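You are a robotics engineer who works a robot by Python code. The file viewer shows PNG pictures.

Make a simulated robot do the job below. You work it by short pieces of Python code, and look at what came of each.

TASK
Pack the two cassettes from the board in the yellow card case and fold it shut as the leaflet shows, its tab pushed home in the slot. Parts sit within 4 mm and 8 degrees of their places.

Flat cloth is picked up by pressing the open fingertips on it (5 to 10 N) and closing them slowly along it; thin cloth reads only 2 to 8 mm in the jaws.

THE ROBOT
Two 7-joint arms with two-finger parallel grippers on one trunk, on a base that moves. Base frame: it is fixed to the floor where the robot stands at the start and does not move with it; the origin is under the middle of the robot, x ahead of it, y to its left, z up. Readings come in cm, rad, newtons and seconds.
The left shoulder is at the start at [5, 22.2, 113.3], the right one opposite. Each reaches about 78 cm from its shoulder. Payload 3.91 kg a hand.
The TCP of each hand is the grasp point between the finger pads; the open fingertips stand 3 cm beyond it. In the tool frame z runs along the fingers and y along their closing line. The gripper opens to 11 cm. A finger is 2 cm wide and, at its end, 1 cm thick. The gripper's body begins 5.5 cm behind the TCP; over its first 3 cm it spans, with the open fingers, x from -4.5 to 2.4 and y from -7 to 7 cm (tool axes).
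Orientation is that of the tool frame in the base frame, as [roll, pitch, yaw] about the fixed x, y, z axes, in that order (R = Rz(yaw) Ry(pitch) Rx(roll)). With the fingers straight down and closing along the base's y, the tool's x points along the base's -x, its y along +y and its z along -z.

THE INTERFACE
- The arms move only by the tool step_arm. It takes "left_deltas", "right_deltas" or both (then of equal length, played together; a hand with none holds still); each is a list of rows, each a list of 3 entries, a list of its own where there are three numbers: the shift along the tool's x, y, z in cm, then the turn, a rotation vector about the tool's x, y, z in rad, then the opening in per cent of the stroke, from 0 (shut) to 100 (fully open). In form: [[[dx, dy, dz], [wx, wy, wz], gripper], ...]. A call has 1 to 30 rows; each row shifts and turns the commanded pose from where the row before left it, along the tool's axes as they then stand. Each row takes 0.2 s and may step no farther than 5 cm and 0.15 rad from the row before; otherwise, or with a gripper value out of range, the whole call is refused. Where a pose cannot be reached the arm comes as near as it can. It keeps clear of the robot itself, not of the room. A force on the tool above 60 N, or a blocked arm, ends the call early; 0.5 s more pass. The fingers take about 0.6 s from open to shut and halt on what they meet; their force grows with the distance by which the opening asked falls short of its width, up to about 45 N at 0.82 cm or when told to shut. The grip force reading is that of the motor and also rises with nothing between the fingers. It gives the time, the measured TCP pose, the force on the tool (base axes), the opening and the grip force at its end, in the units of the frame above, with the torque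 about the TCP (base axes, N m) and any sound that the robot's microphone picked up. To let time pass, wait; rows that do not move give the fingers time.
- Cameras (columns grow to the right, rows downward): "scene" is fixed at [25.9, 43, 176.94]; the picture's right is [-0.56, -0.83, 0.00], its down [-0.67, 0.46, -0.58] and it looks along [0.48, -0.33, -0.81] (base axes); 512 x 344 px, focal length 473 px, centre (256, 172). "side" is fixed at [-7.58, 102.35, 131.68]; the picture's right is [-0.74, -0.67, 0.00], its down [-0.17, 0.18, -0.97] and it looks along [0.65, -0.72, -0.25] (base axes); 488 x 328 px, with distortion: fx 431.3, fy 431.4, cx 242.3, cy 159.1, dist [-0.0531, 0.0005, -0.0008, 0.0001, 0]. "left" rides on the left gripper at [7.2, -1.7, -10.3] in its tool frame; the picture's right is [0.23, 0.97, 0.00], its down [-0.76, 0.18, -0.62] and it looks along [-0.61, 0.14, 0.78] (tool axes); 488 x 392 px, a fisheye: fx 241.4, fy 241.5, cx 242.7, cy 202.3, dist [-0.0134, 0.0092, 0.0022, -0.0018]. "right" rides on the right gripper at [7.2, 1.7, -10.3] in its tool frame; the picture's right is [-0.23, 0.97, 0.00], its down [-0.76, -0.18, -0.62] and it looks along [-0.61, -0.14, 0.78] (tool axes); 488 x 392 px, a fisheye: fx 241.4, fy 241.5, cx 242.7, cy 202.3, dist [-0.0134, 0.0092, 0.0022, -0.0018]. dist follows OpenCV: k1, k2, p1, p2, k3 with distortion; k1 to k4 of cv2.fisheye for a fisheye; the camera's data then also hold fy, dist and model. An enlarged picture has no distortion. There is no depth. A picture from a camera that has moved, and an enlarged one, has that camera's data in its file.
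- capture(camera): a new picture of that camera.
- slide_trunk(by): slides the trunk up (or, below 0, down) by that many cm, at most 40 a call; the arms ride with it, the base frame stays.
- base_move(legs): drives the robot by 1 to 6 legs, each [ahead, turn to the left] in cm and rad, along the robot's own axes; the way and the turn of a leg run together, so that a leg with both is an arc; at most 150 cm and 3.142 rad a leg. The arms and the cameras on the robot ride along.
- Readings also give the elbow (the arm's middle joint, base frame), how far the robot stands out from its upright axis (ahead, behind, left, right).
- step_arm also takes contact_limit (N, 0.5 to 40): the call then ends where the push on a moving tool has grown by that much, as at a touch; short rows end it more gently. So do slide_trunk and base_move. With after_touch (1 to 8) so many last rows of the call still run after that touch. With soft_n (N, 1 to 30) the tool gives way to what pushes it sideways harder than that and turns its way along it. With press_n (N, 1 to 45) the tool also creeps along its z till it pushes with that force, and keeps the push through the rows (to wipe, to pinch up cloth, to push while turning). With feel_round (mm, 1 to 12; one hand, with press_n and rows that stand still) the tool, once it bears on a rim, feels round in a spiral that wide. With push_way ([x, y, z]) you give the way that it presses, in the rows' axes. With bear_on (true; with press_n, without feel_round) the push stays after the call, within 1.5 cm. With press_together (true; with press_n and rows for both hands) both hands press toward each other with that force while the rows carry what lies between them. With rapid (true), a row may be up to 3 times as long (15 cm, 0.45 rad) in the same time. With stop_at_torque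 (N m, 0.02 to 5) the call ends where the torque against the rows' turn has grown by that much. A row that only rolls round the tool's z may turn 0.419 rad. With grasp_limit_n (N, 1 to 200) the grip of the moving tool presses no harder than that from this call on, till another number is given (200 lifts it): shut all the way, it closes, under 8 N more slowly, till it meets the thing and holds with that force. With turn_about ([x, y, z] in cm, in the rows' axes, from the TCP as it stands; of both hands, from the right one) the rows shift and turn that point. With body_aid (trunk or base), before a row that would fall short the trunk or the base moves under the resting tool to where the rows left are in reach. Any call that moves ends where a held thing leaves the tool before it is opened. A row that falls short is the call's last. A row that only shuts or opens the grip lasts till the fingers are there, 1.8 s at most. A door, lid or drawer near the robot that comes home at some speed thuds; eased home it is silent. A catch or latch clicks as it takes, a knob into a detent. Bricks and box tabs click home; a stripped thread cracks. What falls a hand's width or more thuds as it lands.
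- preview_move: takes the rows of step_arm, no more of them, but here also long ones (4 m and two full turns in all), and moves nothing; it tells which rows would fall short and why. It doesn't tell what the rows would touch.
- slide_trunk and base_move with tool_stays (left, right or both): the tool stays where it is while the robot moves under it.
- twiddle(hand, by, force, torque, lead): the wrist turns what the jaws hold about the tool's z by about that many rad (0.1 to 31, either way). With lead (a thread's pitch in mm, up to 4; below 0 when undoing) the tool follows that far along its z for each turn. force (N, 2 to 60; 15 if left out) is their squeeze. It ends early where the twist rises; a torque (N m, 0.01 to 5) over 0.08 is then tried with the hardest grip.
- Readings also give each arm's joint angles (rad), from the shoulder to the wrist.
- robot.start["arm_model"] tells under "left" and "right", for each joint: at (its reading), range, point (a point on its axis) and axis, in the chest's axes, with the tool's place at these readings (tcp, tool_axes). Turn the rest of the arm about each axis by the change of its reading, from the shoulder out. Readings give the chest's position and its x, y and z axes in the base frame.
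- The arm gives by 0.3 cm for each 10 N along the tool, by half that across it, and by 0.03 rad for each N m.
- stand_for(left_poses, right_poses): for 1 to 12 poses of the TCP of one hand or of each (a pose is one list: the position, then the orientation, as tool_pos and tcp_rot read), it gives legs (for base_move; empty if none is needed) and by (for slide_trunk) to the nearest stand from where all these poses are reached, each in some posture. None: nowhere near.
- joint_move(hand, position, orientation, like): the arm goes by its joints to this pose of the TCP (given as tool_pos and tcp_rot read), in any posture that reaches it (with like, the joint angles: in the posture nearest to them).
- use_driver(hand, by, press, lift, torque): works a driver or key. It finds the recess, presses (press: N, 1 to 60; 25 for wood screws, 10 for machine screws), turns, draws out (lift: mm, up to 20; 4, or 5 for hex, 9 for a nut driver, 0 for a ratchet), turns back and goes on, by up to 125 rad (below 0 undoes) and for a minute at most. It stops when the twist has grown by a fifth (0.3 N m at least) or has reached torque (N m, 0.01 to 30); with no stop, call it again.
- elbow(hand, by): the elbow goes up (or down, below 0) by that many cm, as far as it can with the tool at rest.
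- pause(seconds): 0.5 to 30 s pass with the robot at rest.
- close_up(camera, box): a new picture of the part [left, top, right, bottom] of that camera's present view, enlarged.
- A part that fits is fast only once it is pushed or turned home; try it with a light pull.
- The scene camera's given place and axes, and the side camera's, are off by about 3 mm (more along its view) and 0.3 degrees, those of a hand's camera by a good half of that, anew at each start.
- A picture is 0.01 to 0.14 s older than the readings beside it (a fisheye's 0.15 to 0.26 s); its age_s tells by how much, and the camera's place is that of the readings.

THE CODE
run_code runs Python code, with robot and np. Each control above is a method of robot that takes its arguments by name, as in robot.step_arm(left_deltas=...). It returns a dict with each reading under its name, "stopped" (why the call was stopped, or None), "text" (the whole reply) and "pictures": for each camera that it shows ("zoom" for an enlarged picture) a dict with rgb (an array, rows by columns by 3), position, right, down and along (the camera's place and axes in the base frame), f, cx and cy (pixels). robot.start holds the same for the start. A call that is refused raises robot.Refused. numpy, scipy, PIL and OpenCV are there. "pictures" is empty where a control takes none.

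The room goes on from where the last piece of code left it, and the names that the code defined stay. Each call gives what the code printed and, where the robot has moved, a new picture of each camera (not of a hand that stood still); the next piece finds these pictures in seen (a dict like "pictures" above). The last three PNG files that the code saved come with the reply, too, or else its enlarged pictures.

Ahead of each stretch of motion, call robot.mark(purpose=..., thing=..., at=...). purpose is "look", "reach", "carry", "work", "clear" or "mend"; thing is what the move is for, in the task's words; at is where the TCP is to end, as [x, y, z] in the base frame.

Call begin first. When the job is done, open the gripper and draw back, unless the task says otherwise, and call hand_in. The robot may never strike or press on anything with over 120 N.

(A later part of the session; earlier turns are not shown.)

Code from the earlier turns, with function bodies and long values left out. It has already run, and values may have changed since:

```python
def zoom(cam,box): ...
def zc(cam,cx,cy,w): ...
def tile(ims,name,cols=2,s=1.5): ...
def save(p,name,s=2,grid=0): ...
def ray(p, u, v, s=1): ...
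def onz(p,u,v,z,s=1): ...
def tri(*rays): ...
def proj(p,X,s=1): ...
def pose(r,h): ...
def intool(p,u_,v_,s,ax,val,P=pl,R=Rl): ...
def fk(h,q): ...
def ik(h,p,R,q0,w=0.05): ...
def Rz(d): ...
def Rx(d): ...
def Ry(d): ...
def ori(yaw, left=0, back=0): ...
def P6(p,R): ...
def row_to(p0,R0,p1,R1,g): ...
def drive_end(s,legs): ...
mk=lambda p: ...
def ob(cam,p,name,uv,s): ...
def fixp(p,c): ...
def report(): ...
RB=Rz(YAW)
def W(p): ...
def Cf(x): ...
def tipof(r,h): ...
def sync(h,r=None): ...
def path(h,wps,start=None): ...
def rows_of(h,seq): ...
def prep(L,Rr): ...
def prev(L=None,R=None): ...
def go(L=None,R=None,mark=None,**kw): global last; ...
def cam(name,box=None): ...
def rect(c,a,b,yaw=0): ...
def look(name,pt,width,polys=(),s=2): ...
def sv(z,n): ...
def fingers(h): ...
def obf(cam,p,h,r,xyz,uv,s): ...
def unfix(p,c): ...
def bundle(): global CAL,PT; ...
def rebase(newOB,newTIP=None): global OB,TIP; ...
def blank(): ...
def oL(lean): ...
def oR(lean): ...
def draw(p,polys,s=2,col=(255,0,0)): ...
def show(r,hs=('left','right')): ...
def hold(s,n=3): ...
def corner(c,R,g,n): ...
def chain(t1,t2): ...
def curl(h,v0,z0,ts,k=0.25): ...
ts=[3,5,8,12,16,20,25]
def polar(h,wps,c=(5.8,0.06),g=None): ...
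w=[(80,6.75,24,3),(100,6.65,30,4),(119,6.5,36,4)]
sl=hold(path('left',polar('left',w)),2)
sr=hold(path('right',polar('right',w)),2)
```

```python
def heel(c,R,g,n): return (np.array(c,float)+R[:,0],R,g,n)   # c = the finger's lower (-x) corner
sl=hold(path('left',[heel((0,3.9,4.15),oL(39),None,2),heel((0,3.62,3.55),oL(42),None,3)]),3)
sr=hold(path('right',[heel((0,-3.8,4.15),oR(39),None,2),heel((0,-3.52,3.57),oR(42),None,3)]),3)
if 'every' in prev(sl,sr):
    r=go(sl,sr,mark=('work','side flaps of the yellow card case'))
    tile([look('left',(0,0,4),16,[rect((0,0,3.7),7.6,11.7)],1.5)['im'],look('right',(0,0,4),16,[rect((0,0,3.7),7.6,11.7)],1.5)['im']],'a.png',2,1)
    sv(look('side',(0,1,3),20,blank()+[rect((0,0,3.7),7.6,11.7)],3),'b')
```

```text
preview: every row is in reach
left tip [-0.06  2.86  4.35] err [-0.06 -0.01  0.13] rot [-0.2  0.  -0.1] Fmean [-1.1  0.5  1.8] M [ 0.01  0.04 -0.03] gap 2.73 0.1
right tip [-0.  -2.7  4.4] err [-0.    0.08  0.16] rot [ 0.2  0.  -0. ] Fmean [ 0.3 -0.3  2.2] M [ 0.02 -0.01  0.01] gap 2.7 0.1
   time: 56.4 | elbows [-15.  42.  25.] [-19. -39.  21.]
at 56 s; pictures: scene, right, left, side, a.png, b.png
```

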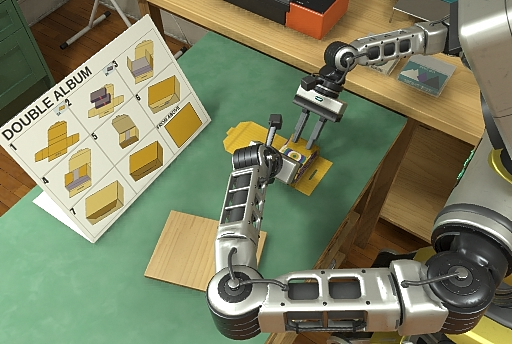

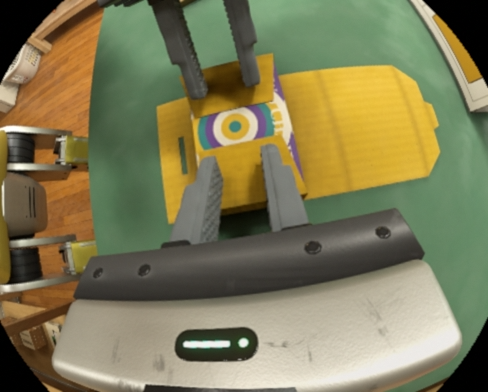

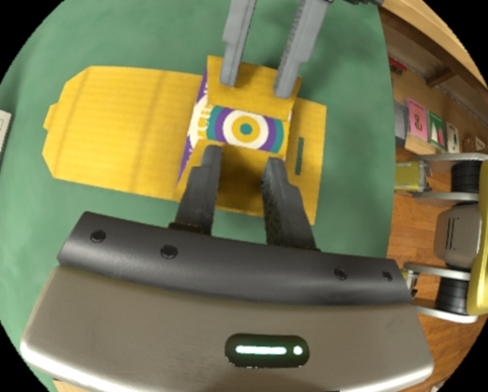

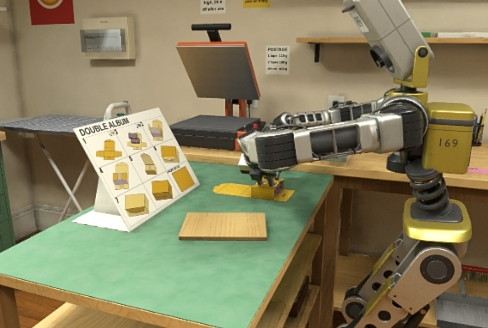

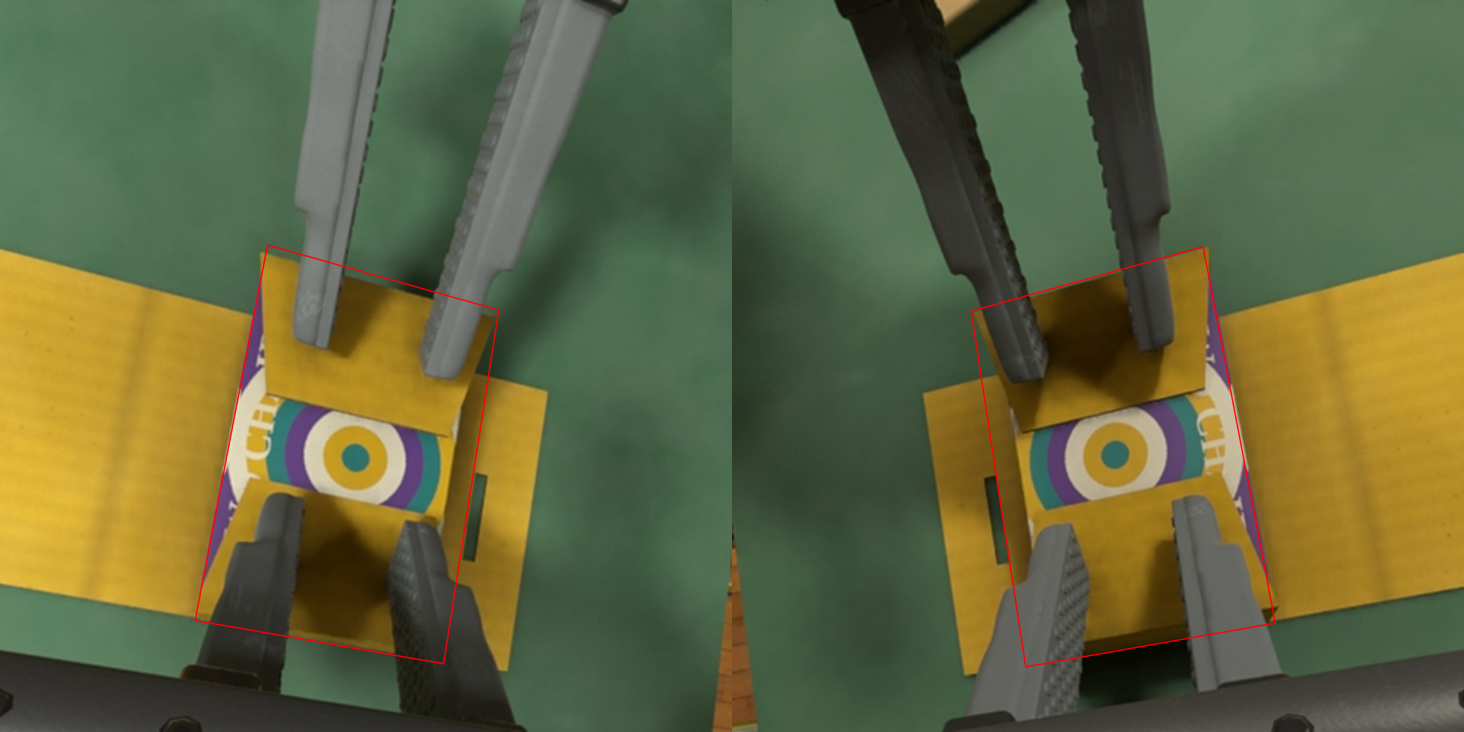

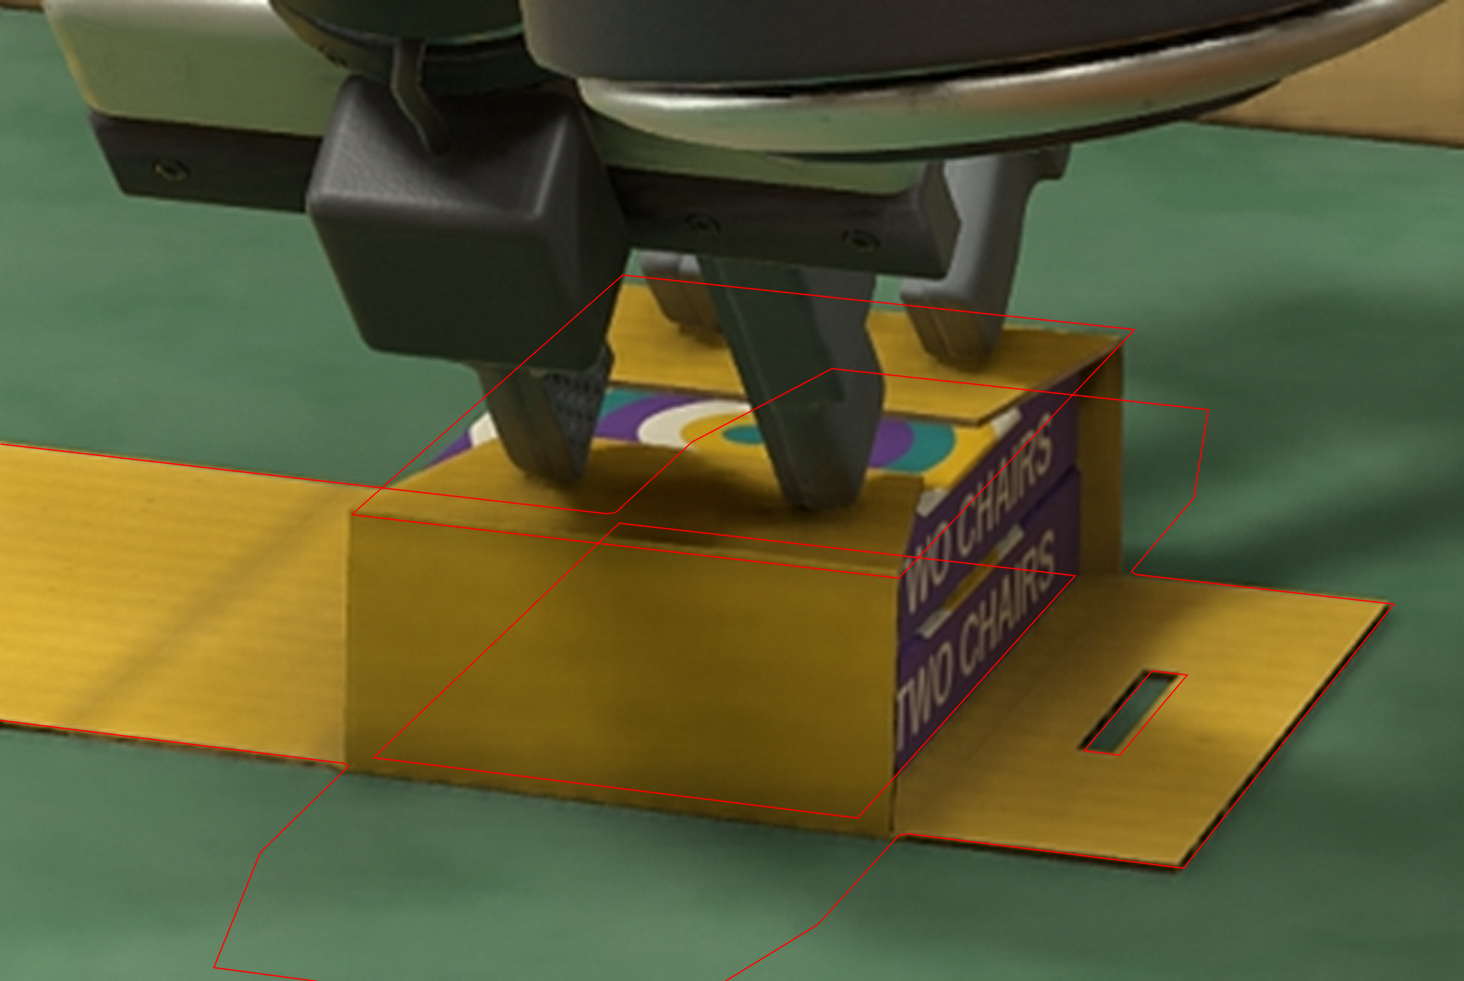

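```python
sl=hold(path('left',[heel((0,3.52,3.33),oL(43),None,2)]),3)
sr=hold(path('right',[heel((0,-3.42,3.36),oR(43),None,2)]),3)
r=go(sl,sr,mark=('work','side flaps of the yellow card case'))
sv(look('side',(0,1,3),20,blank()+[rect((0,0,3.7),7.6,11.7)],2.5),'c')
sr=path('right',[((0,-4.5,6.5),oR(40),None,3),((-2.5,-8,10),Rz(-12)@oR(34),None,4)])
if 'every' in prev(None,sr):
    r=go(None,sr,mark=('reach','front wall of the yellow card case'))
    zl=look('left',(0,-2,4),16,[],1.5);zr=look('right',(0,-2,4),16,[],1.5)
    tile([zl['im'],zr['im']],'a.png',2,1)
    zs=look('side',(0,-2,4),20,[],3);sv(zs,'b')
```

```text
left tip [-0.06  2.88  4.34] err [-0.06  0.09  0.32] rot [-0.   0.  -0.1] Fmean [-1.1  2.6  5.8] M [-0.    0.04 -0.03] gap 2.74 0.2
right tip [ 0.01 -2.66  4.39] err [0.01 0.03 0.34] rot [ 0.3 -0.1 -0.1] Fmean [-0.8 -2.7  6.1] M [-0.02  0.03  0.01] gap 2.7 0.0
   time: 57.5 | elbows [-15.  42.  25.] [-19. -39.  20.]
preview: every row is in reach
left tip [-0.05  2.79  4.34] err [-0.05 -0.    0.33] rot [-0.1  0.  -0. ] F [-1.2  0.   5.3] M [-0.11  0.04 -0.02] gap 2.74 0.0
right tip [-2.4  -7.9   9.97] err [ 0.1   0.1  -0.03] rot [ 0.2  0.3 -0.4] F [-0.2  1.2  0. ] M [ 0.01  0.03 -0.02] gap 2.7 0.1
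   time: 59.4 | elbows [-15.  42.  25.] [-22. -43.  25.]
at 59 s; pictures: scene, right, side, c.png, a.png, b.png
```

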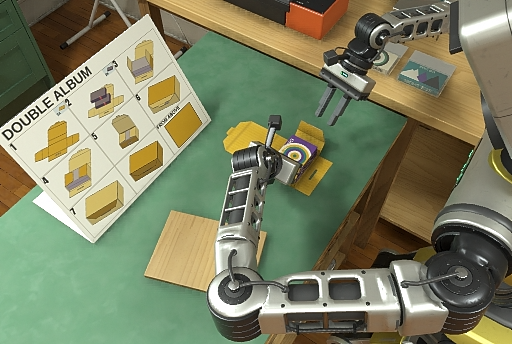

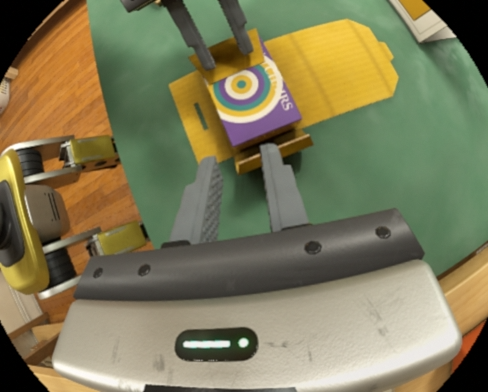

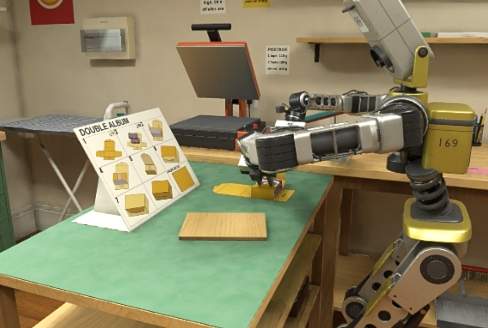

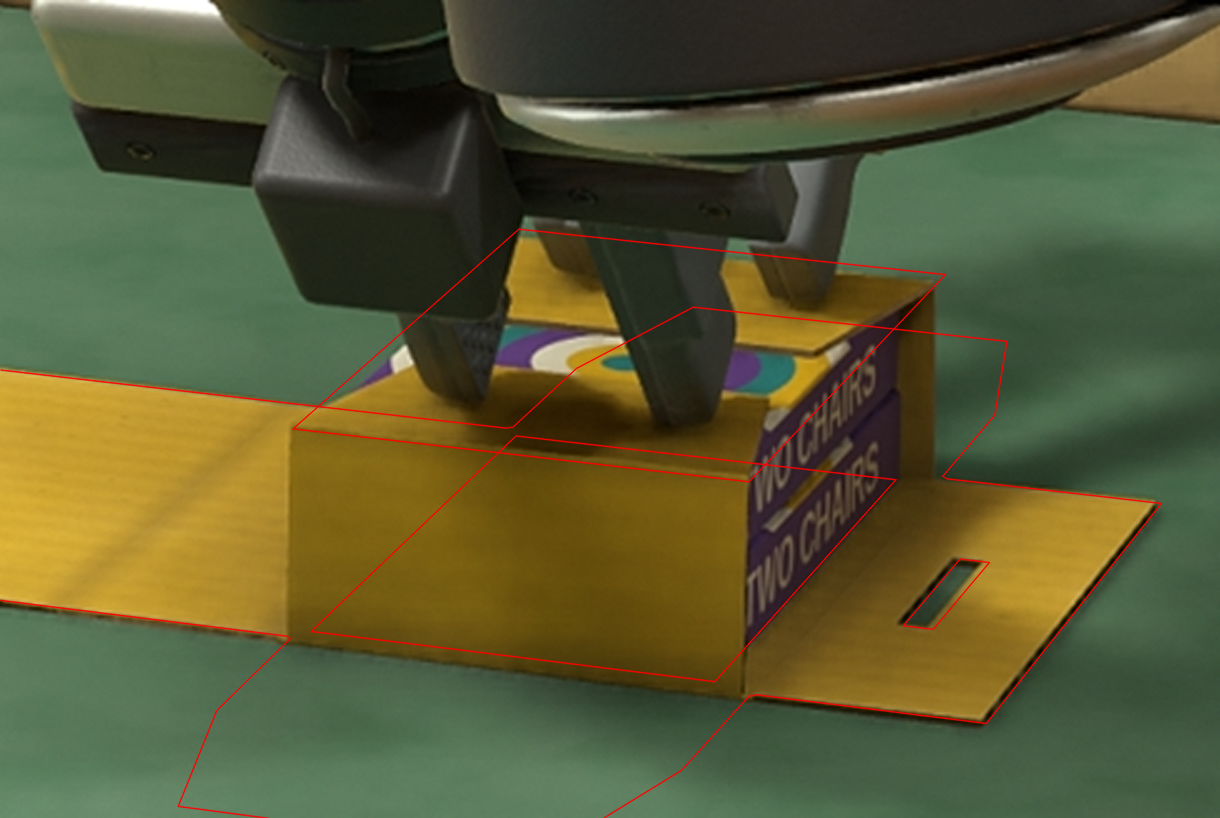

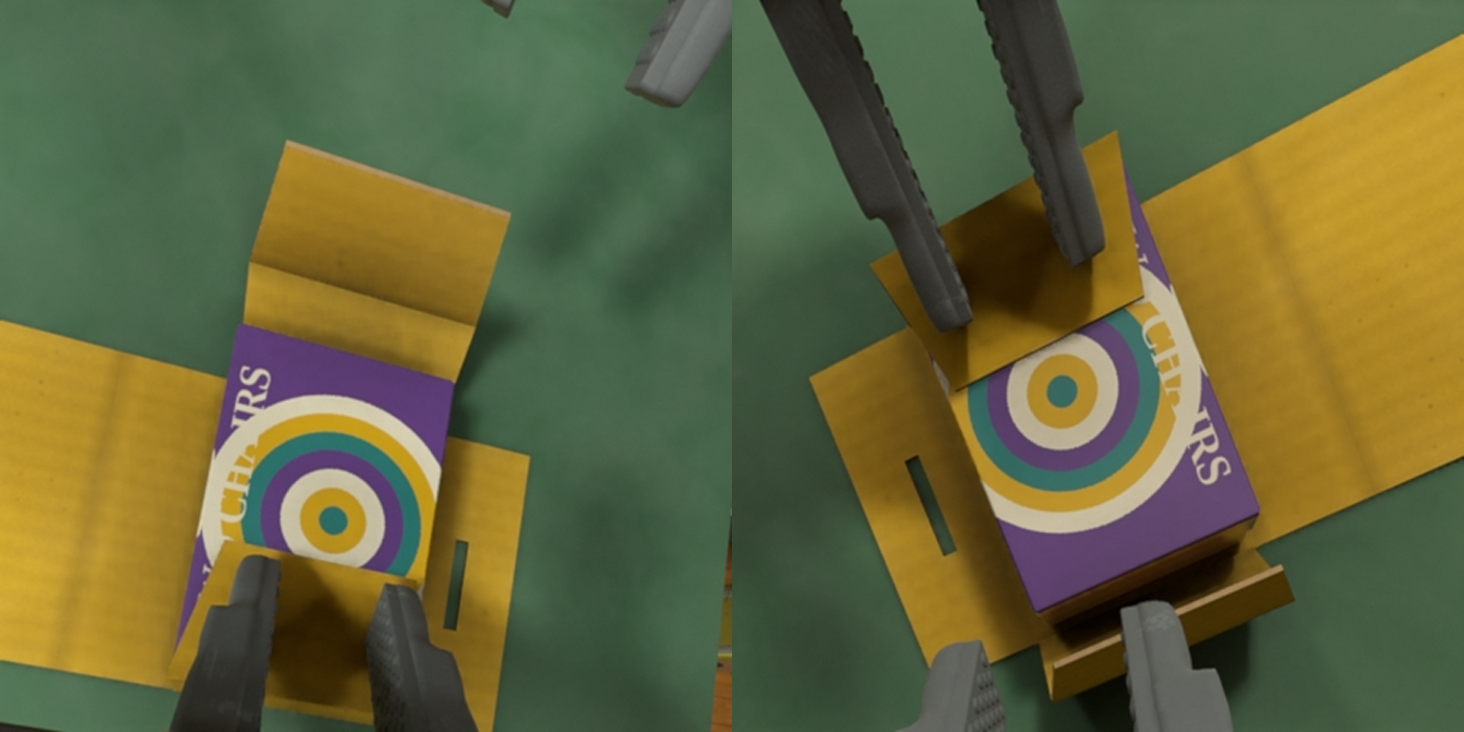

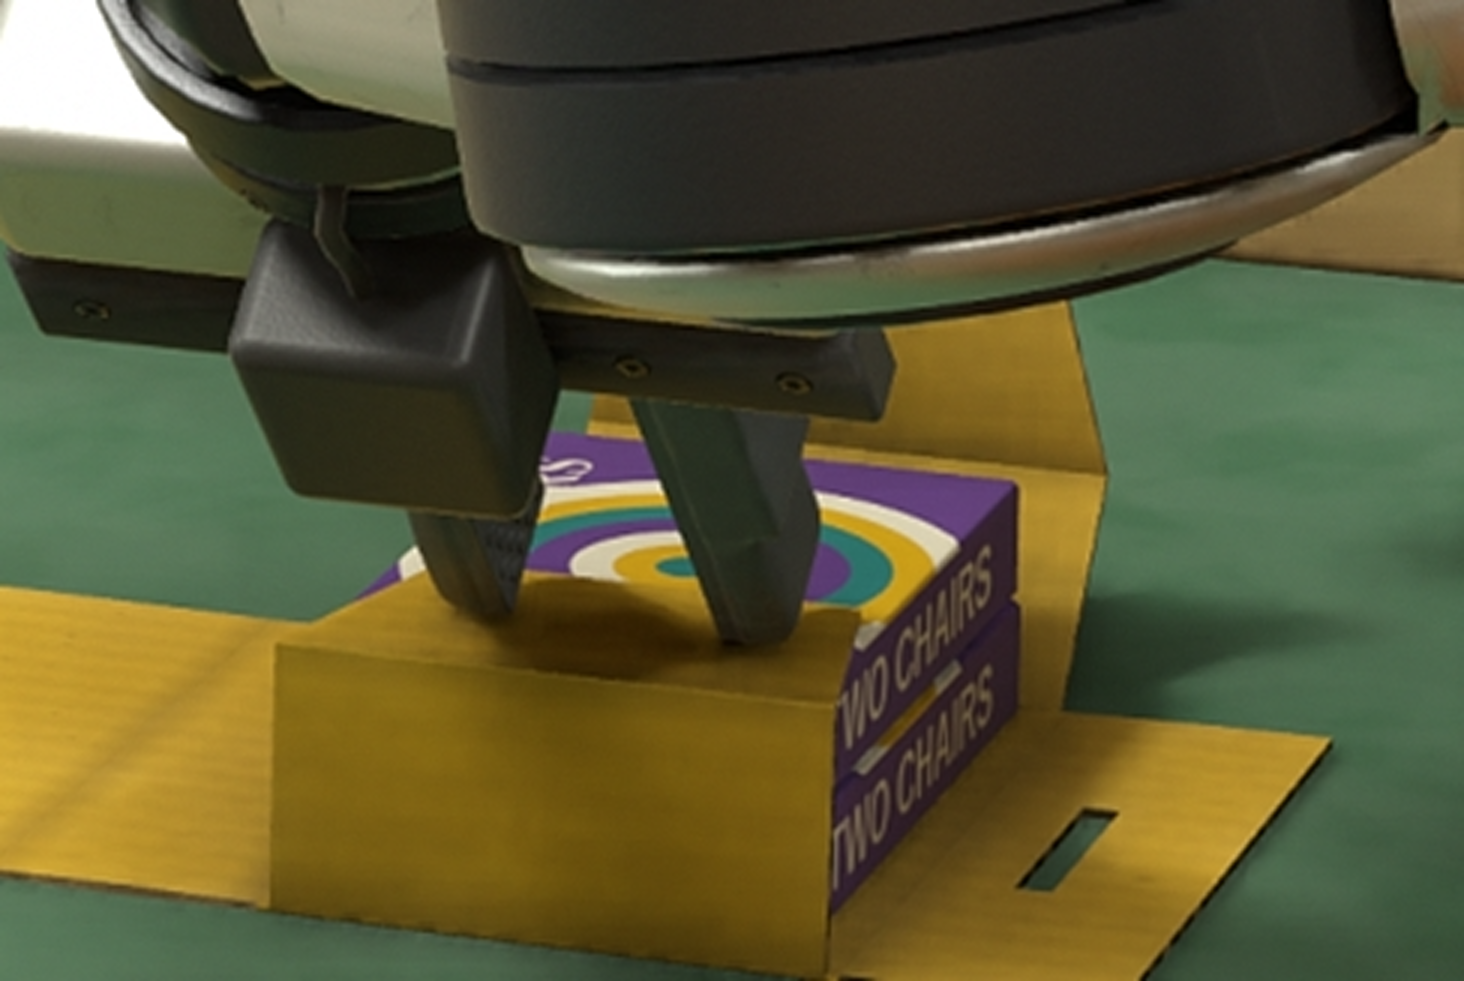

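```python
def T3(*a): 
    x,e=tri(*a);return Cf(x),round(float(e),2)
def onpl(p,uu,vv,s,ax,val):
    o,d=ray(p,uu,vv,s);o=Cf(o);d=d@RB;return o+d*(val-o[ax])/d[ax]
a=T3(ray(zl,476,326,1.5),ray(zs,1107,472,3),ray(zr,1052-732,701,1.5));b=T3(ray(zl,510,214,1.5),ray(zr,1055-732,667,1.5));c_=T3(ray(zl,287,142,1.5),ray(zr,1281-732,567,1.5));d=T3(ray(zl,249,262,1.5),ray(zr,1295-732,600,1.5))
print(a,b,c_,d)
w=a[0]-[0,-5.8,0.06];f=b[0]-a[0]
print(np.degrees(np.arctan2(w[2],-w[1])),np.degrees(np.arctan2(f[2],-f[1])))
```

```text
(array([-3.75, -7.88,  2.93]), 0.08) (array([-2.86, -7.51,  7.  ]), 0.06) (array([ 3.01, -7.52,  6.97]), 0.07) (array([ 3.97, -8.04,  2.6 ]), 0.08)
53.99095254280369 95.30440643910961
at 59 s; pictures: none, as the robot has not moved
```

```python
def farpad(c,R,g,n):   # c = middle of the far pad's bottom edge (right hand, closing along u)
    y=R[:,1] if R[0,1]>0 else -R[:,1]
    return (np.array(c,float)-y*g*0.055,R,g,n)
RF=ori(-90,0,-1.2)
sr=path('right',[((6,-7,9.5),oR(18),70,6),farpad((18.8,-1,4),RF,100,6),farpad((19.55,0,0.5),RF,100,4)])
sl=path('left',[heel((0,3.52,3.12),oL(43),None,4)])
if 'every' in prev(sl,sr):
    r=go(sl,hold(sr,2),mark=('reach','tab of the yellow card case','right'))
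    print(r['right_joint angles'])
    sv(look('right',(18,0,0),9,blank()+fingers('right'),2),'a')
    sv(look('side',(17,0,1),14,blank()+fingers('right'),2.5),'b')
    sv(look('scene',(17,0,1),14,blank()+fingers('right'),2.5),'c')
```

```text
preview: every row is in reach
left tip [0.06 2.83 4.3 ] err [0.06 0.04 0.5 ] rot [-0.4 -0.2  0. ] Fmean [ 0.2 -0.4  8.8] M [-0.12  0.02  0.03] gap 2.74 0.1
right tip [14.04 -0.08  0.68] err [-0.01 -0.08  0.07] rot [ 0.1 -0.1 -0.1] Fmean [ 0.5 -0.2  0. ] M [0.   0.01 0.01] gap 10.78 0.1
   time: 63.1 | elbows [-15.  42.  25.] [-10. -15.  26.]
[1.475, -0.077, -1.602, 0.546, -1.59, 1.492, -0.949]
at 63 s; pictures: scene, right, side, a.png, b.png, c.png
```

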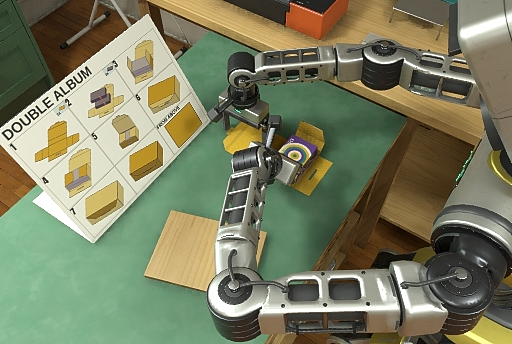

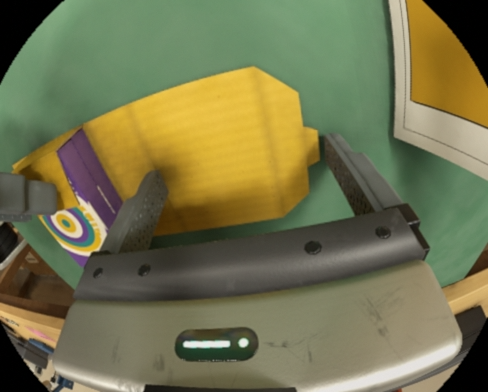

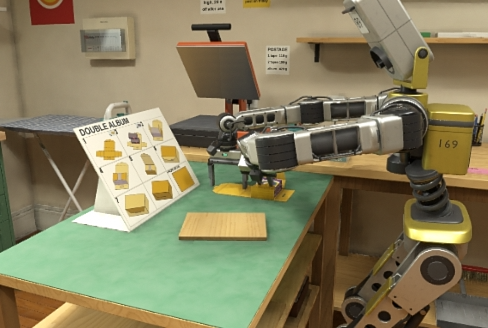

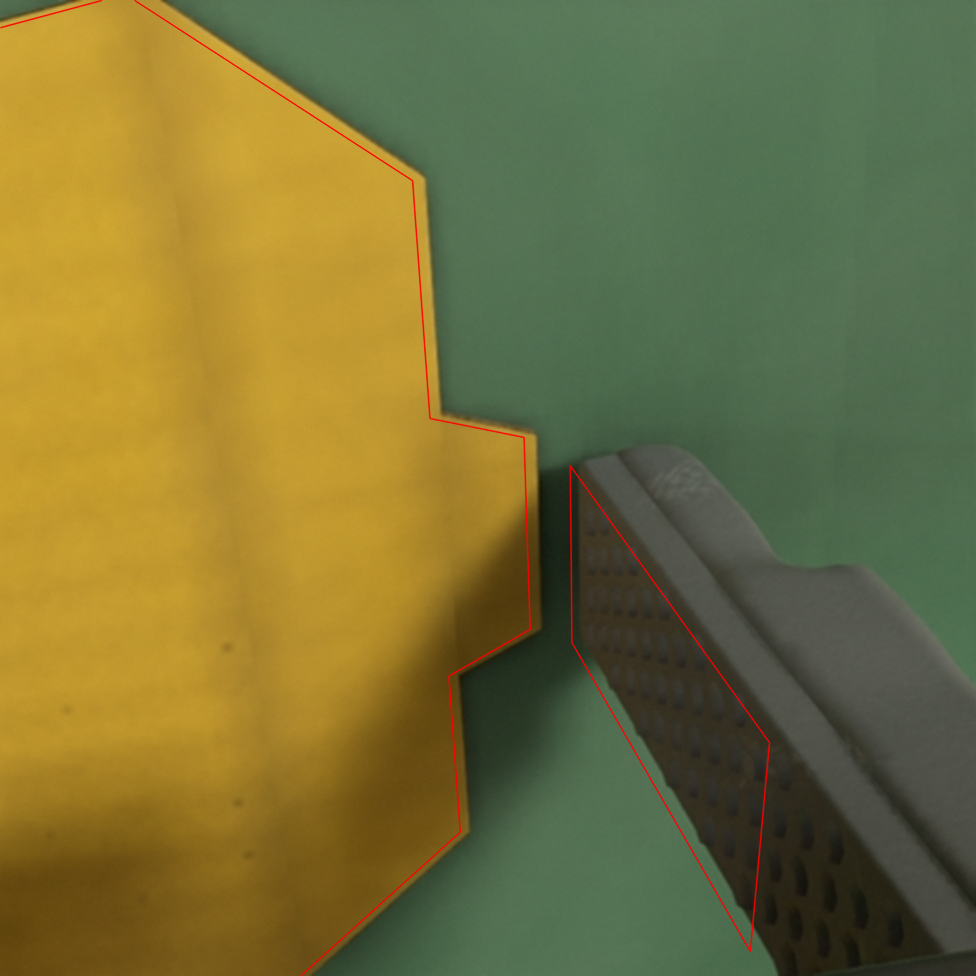

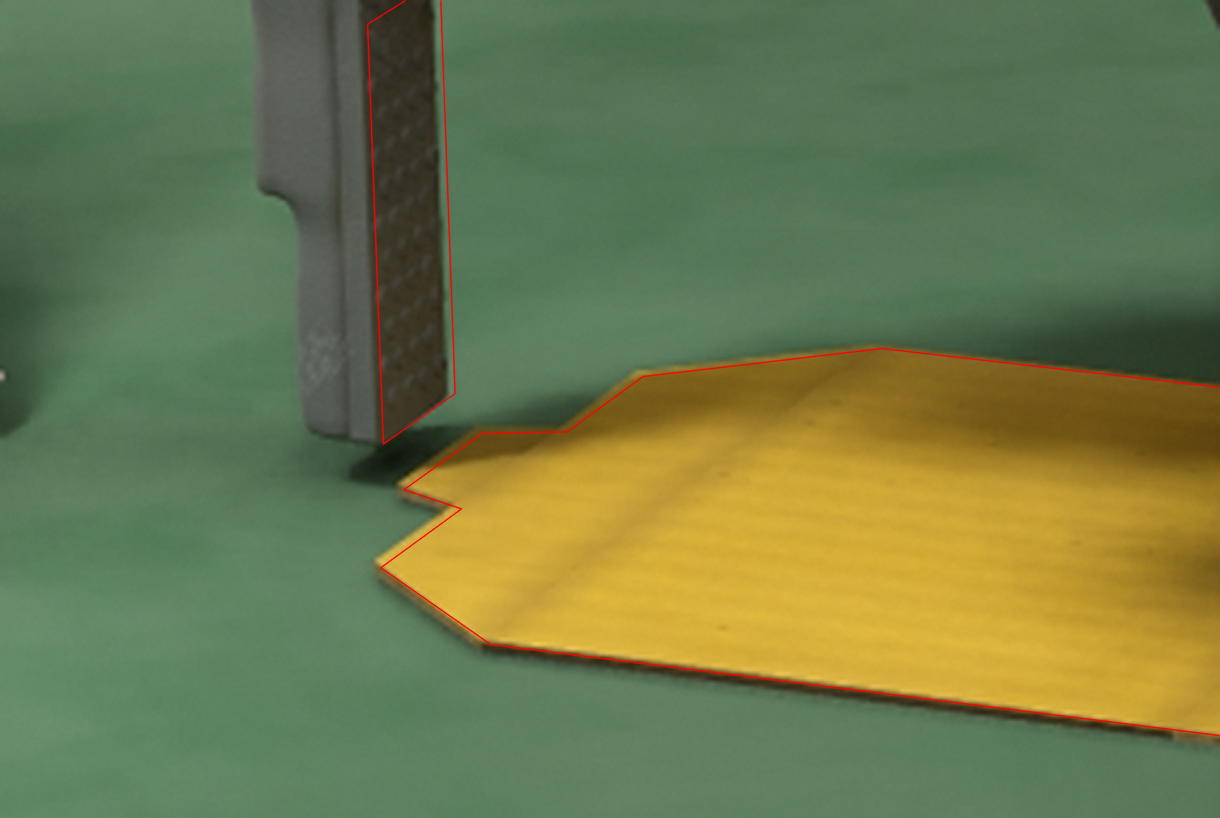

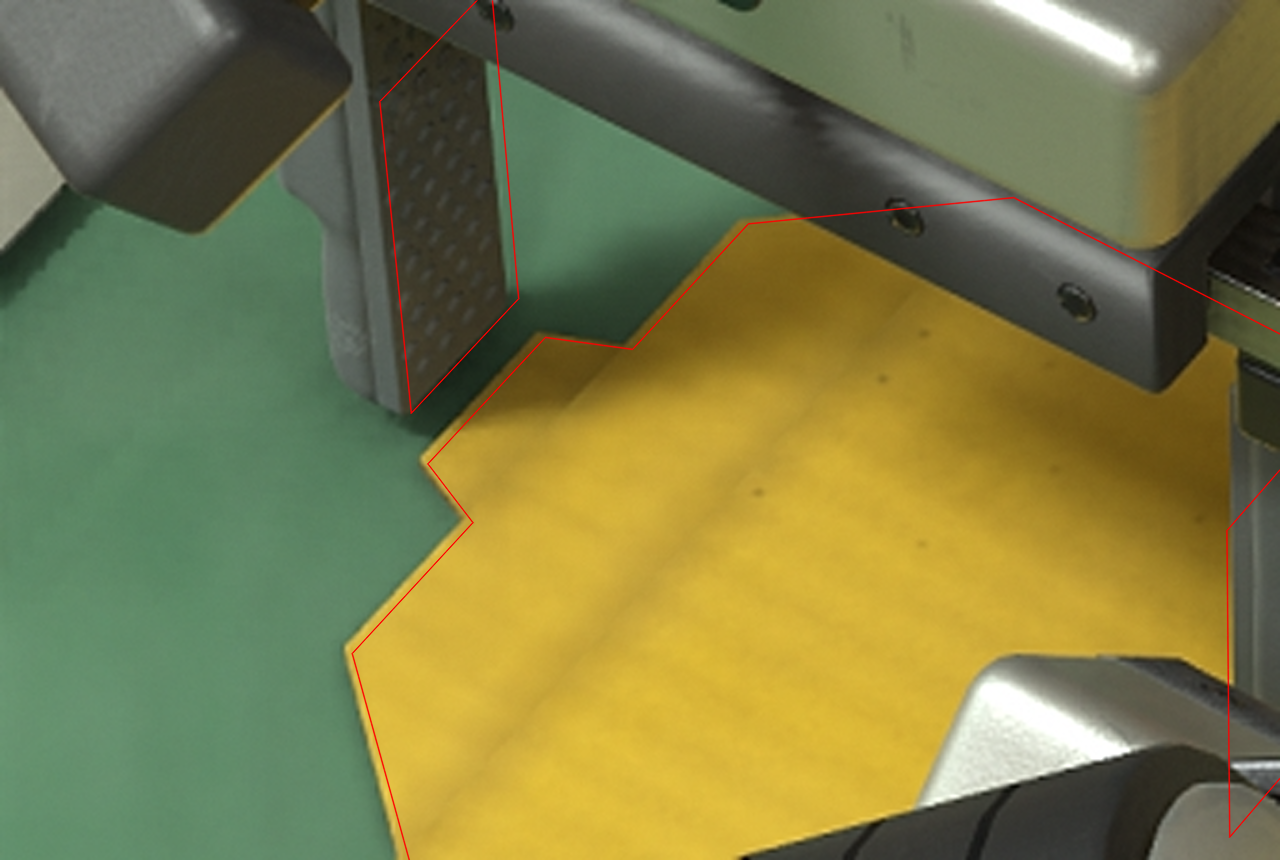

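```python
sr=path('right',[farpad((19.42,0,-0.15),RF,100,3),farpad((19.2,0,-0.17),RF,100,3)])
r=go(None,hold(sr,3),mark=('reach','tab of the yellow card case'))
sv(look('right',(19,0,0),5,[],2),'a')
sv(look('side',(18.5,0,0.5),7,[],2.5),'b')
```

```text
left tip [0.06 2.83 4.3 ] err [0.06 0.04 0.5 ] rot [-0.4 -0.2  0. ] Fmean [ 0.1 -0.4  8.7] M [-0.1   0.04  0.05] gap 2.74 0.1
right tip [13.93 -0.05  0.  ] err [ 0.23 -0.05  0.06] rot [-0.  -0.4 -0.1] Fmean [ 1.4 -0.   1.5] M [-0.   -0.17  0.04] gap 10.8 0.8
   time: 65.0 | elbows [-15.  42.  25.] [-10. -16.  25.]
at 65 s; pictures: scene, right, side, a.png, b.png
```

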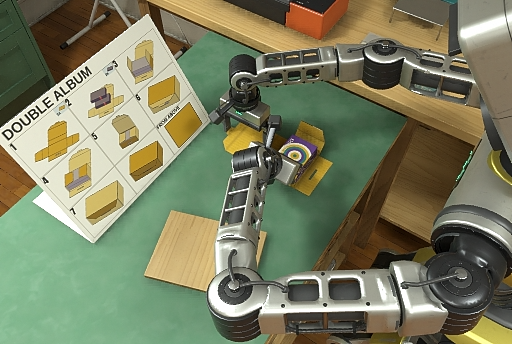

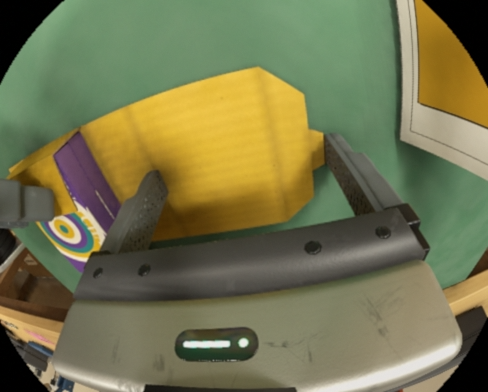

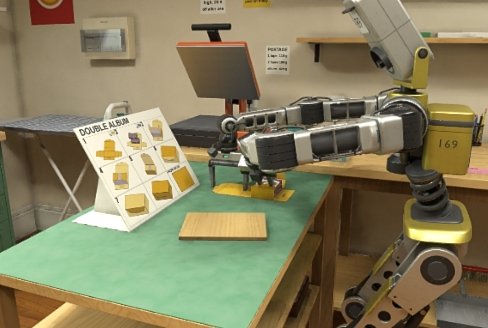

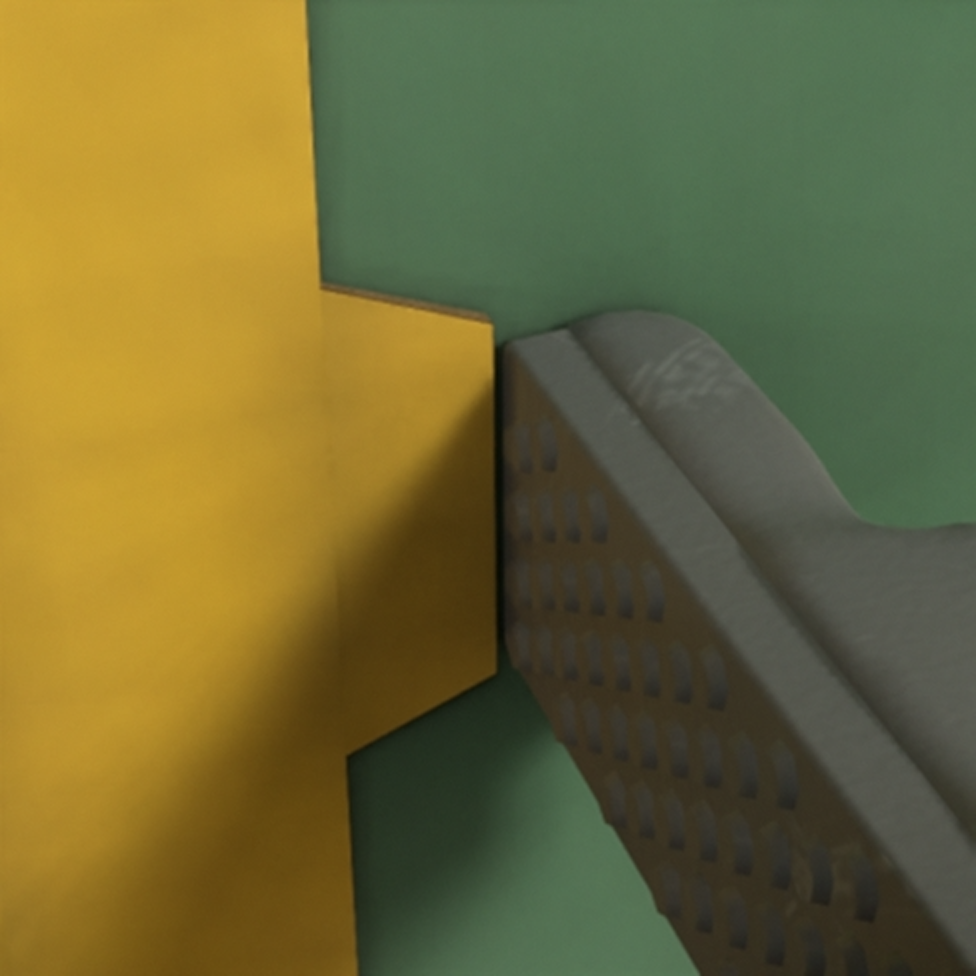

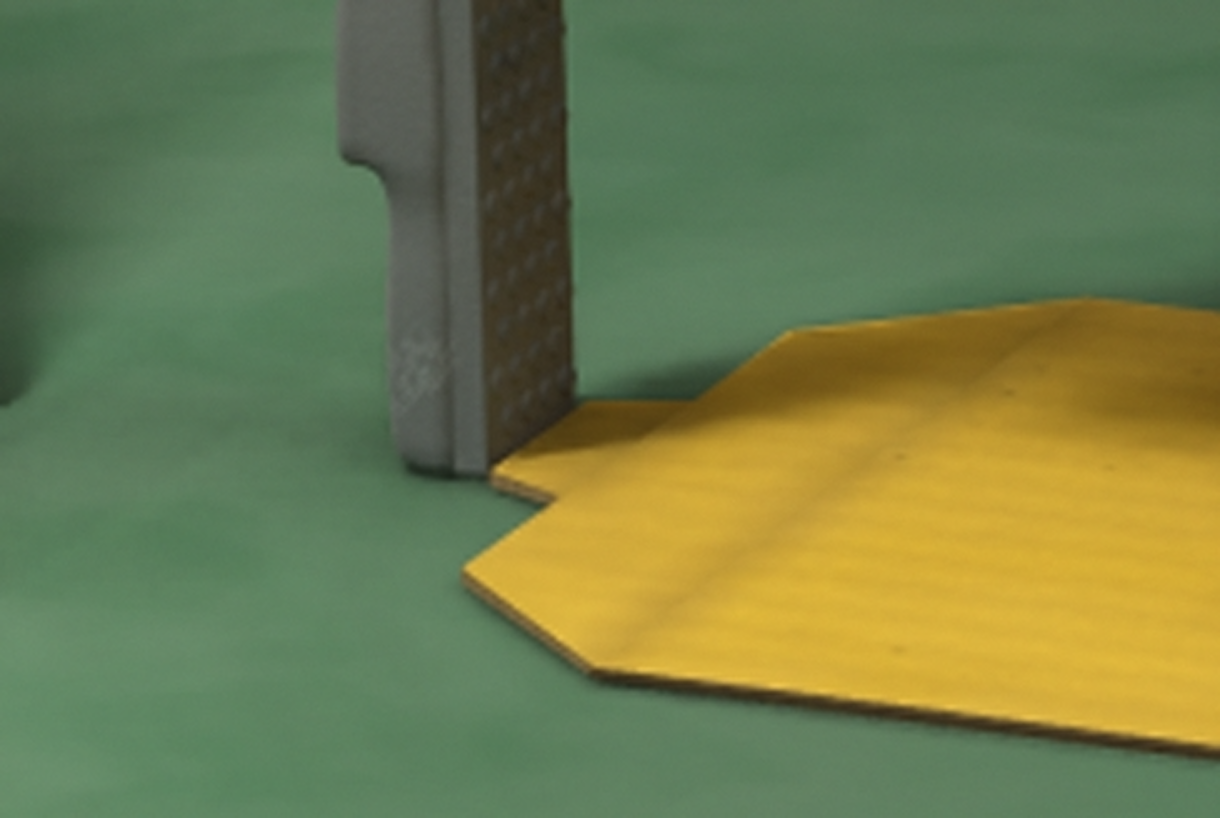

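```python
sr=path('right',[farpad((19.03,0,-0.19),RF,100,2)])
r=go(None,hold(sr,3),mark=('work','tab of the yellow card case'))
sv(look('right',(19,0,0),5,[],1.5),'a')
```

```text
left tip [0.05 2.83 4.3 ] err [0.05 0.04 0.5 ] rot [-0.4 -0.1 -0.1] Fmean [-0.1  0.2  8.8] M [-0.12  0.    0.  ] gap 2.74 0.0
right tip [13.88 -0.04 -0.01] err [ 0.35 -0.04  0.07] rot [-0.  -0.5 -0.1] Fmean [ 3.2 -0.3  1.5] M [-0.03 -0.19  0.01] gap 10.86 1.8
   time: 66.1 | elbows [-15.  42.  25.] [-10. -16.  25.]
at 66 s; pictures: scene, side, a.png
```

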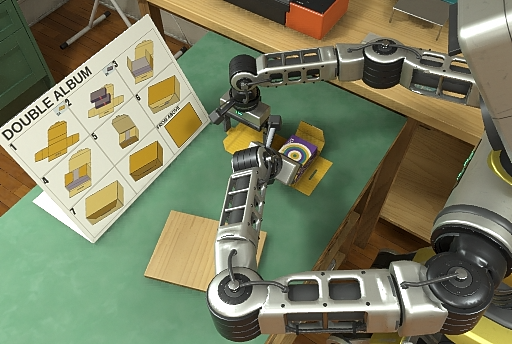

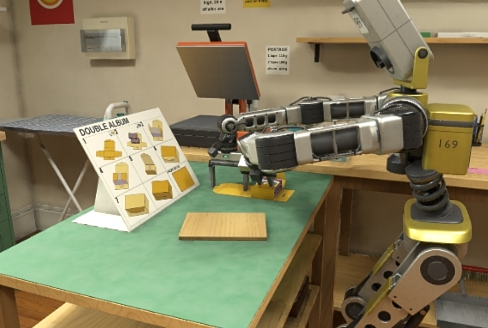

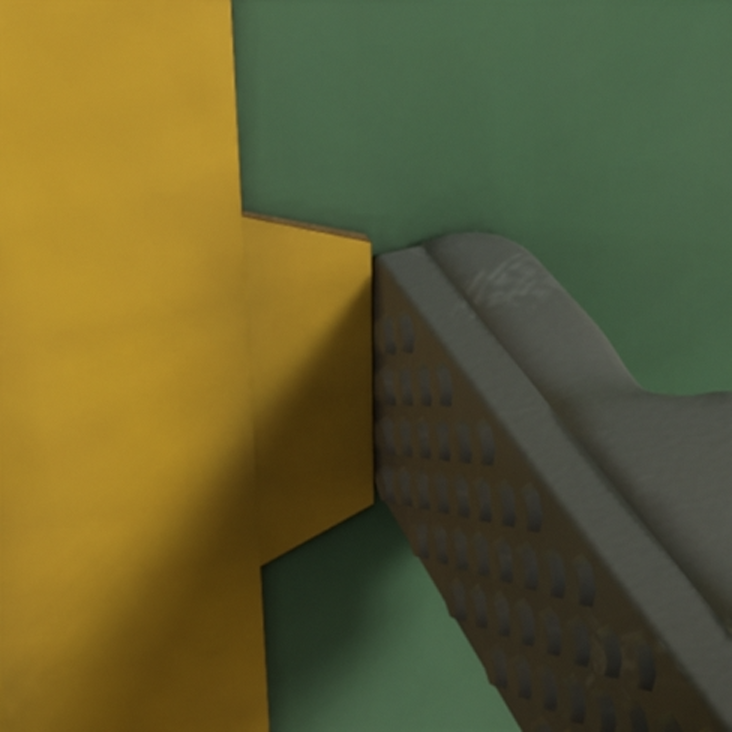

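```python
pts=[(18.95,-0.17),(18.92,-0.05),(18.89,0.08),(18.86,0.19),(18.82,0.29),(18.77,0.38),(18.70,0.46),(18.60,0.52)]
sr=[farpad((a,0,b),RF,100,1)[:3] for a,b in pts]
r=go(None,hold(sr,2),mark=('work','tab of the yellow card case'))
sv(look('right',(18.5,0,0.5),6,[],1.5),'a')
sv(look('side',(18,0,0.5),8,[],2.5),'b')
```

```text
left tip [-0.09  2.7   4.31] err [-0.09 -0.09  0.51] rot [-0.4  0.2 -0.2] Fmean [-3.9  0.3  9.6] M [-0.1   0.13 -0.08] gap 2.73 0.0
right tip [13.54 -0.06  0.66] err [ 0.44 -0.06  0.02] rot [-0.2 -0.8 -0.4] Fmean [ 8.  -1.1  0.2] M [-0.04 -0.31 -0.09] gap 10.9 4.0
   time: 68.2 | elbows [-15.  42.  25.] [-10. -17.  26.]
at 68 s; pictures: scene, right, side, a.png, b.png
```

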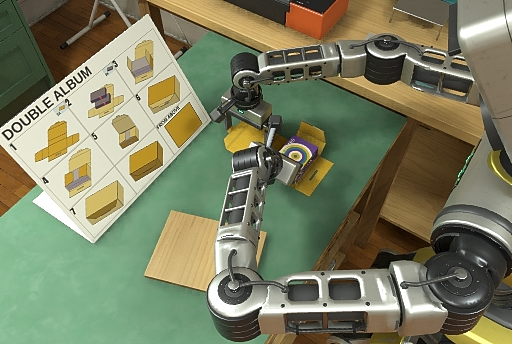

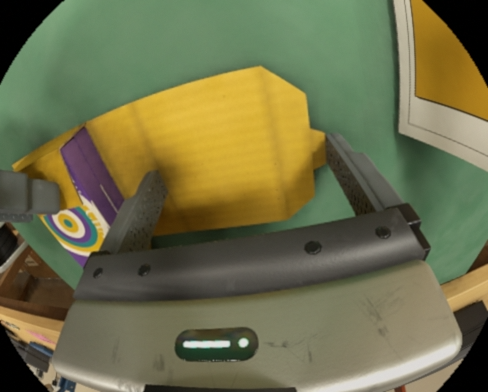

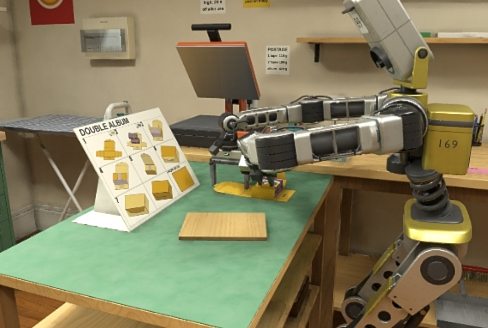

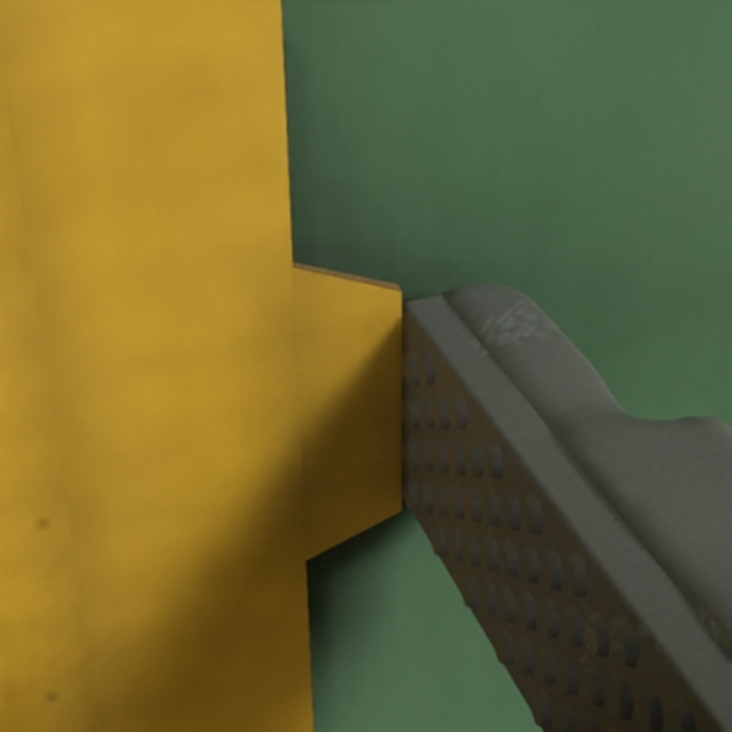

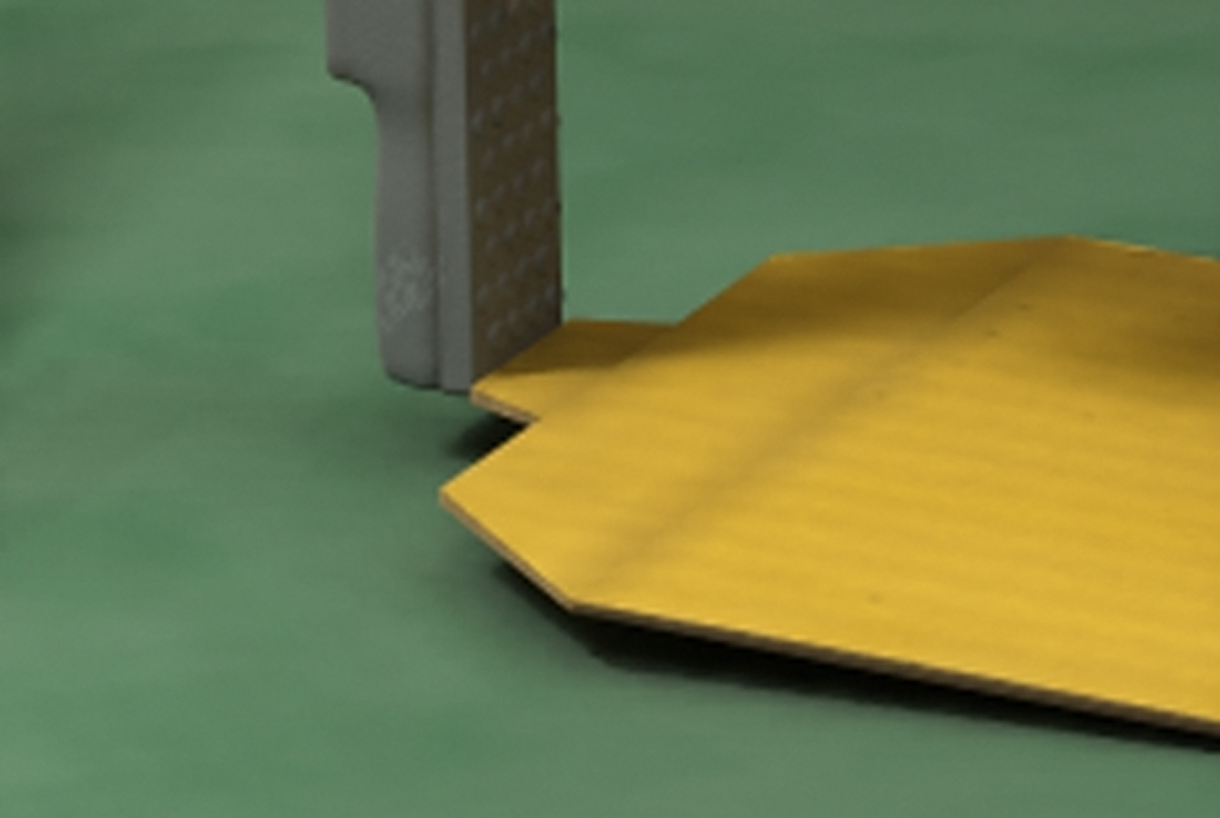

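```python
z=look('side',(11,3,0.5),21,blank(),3);sv(z,'a')
z2=look('side',(17,2,0.5),7,blank(),3);sv(z2,'b')
```

```text
at 68 s; pictures: a.png, b.png
```

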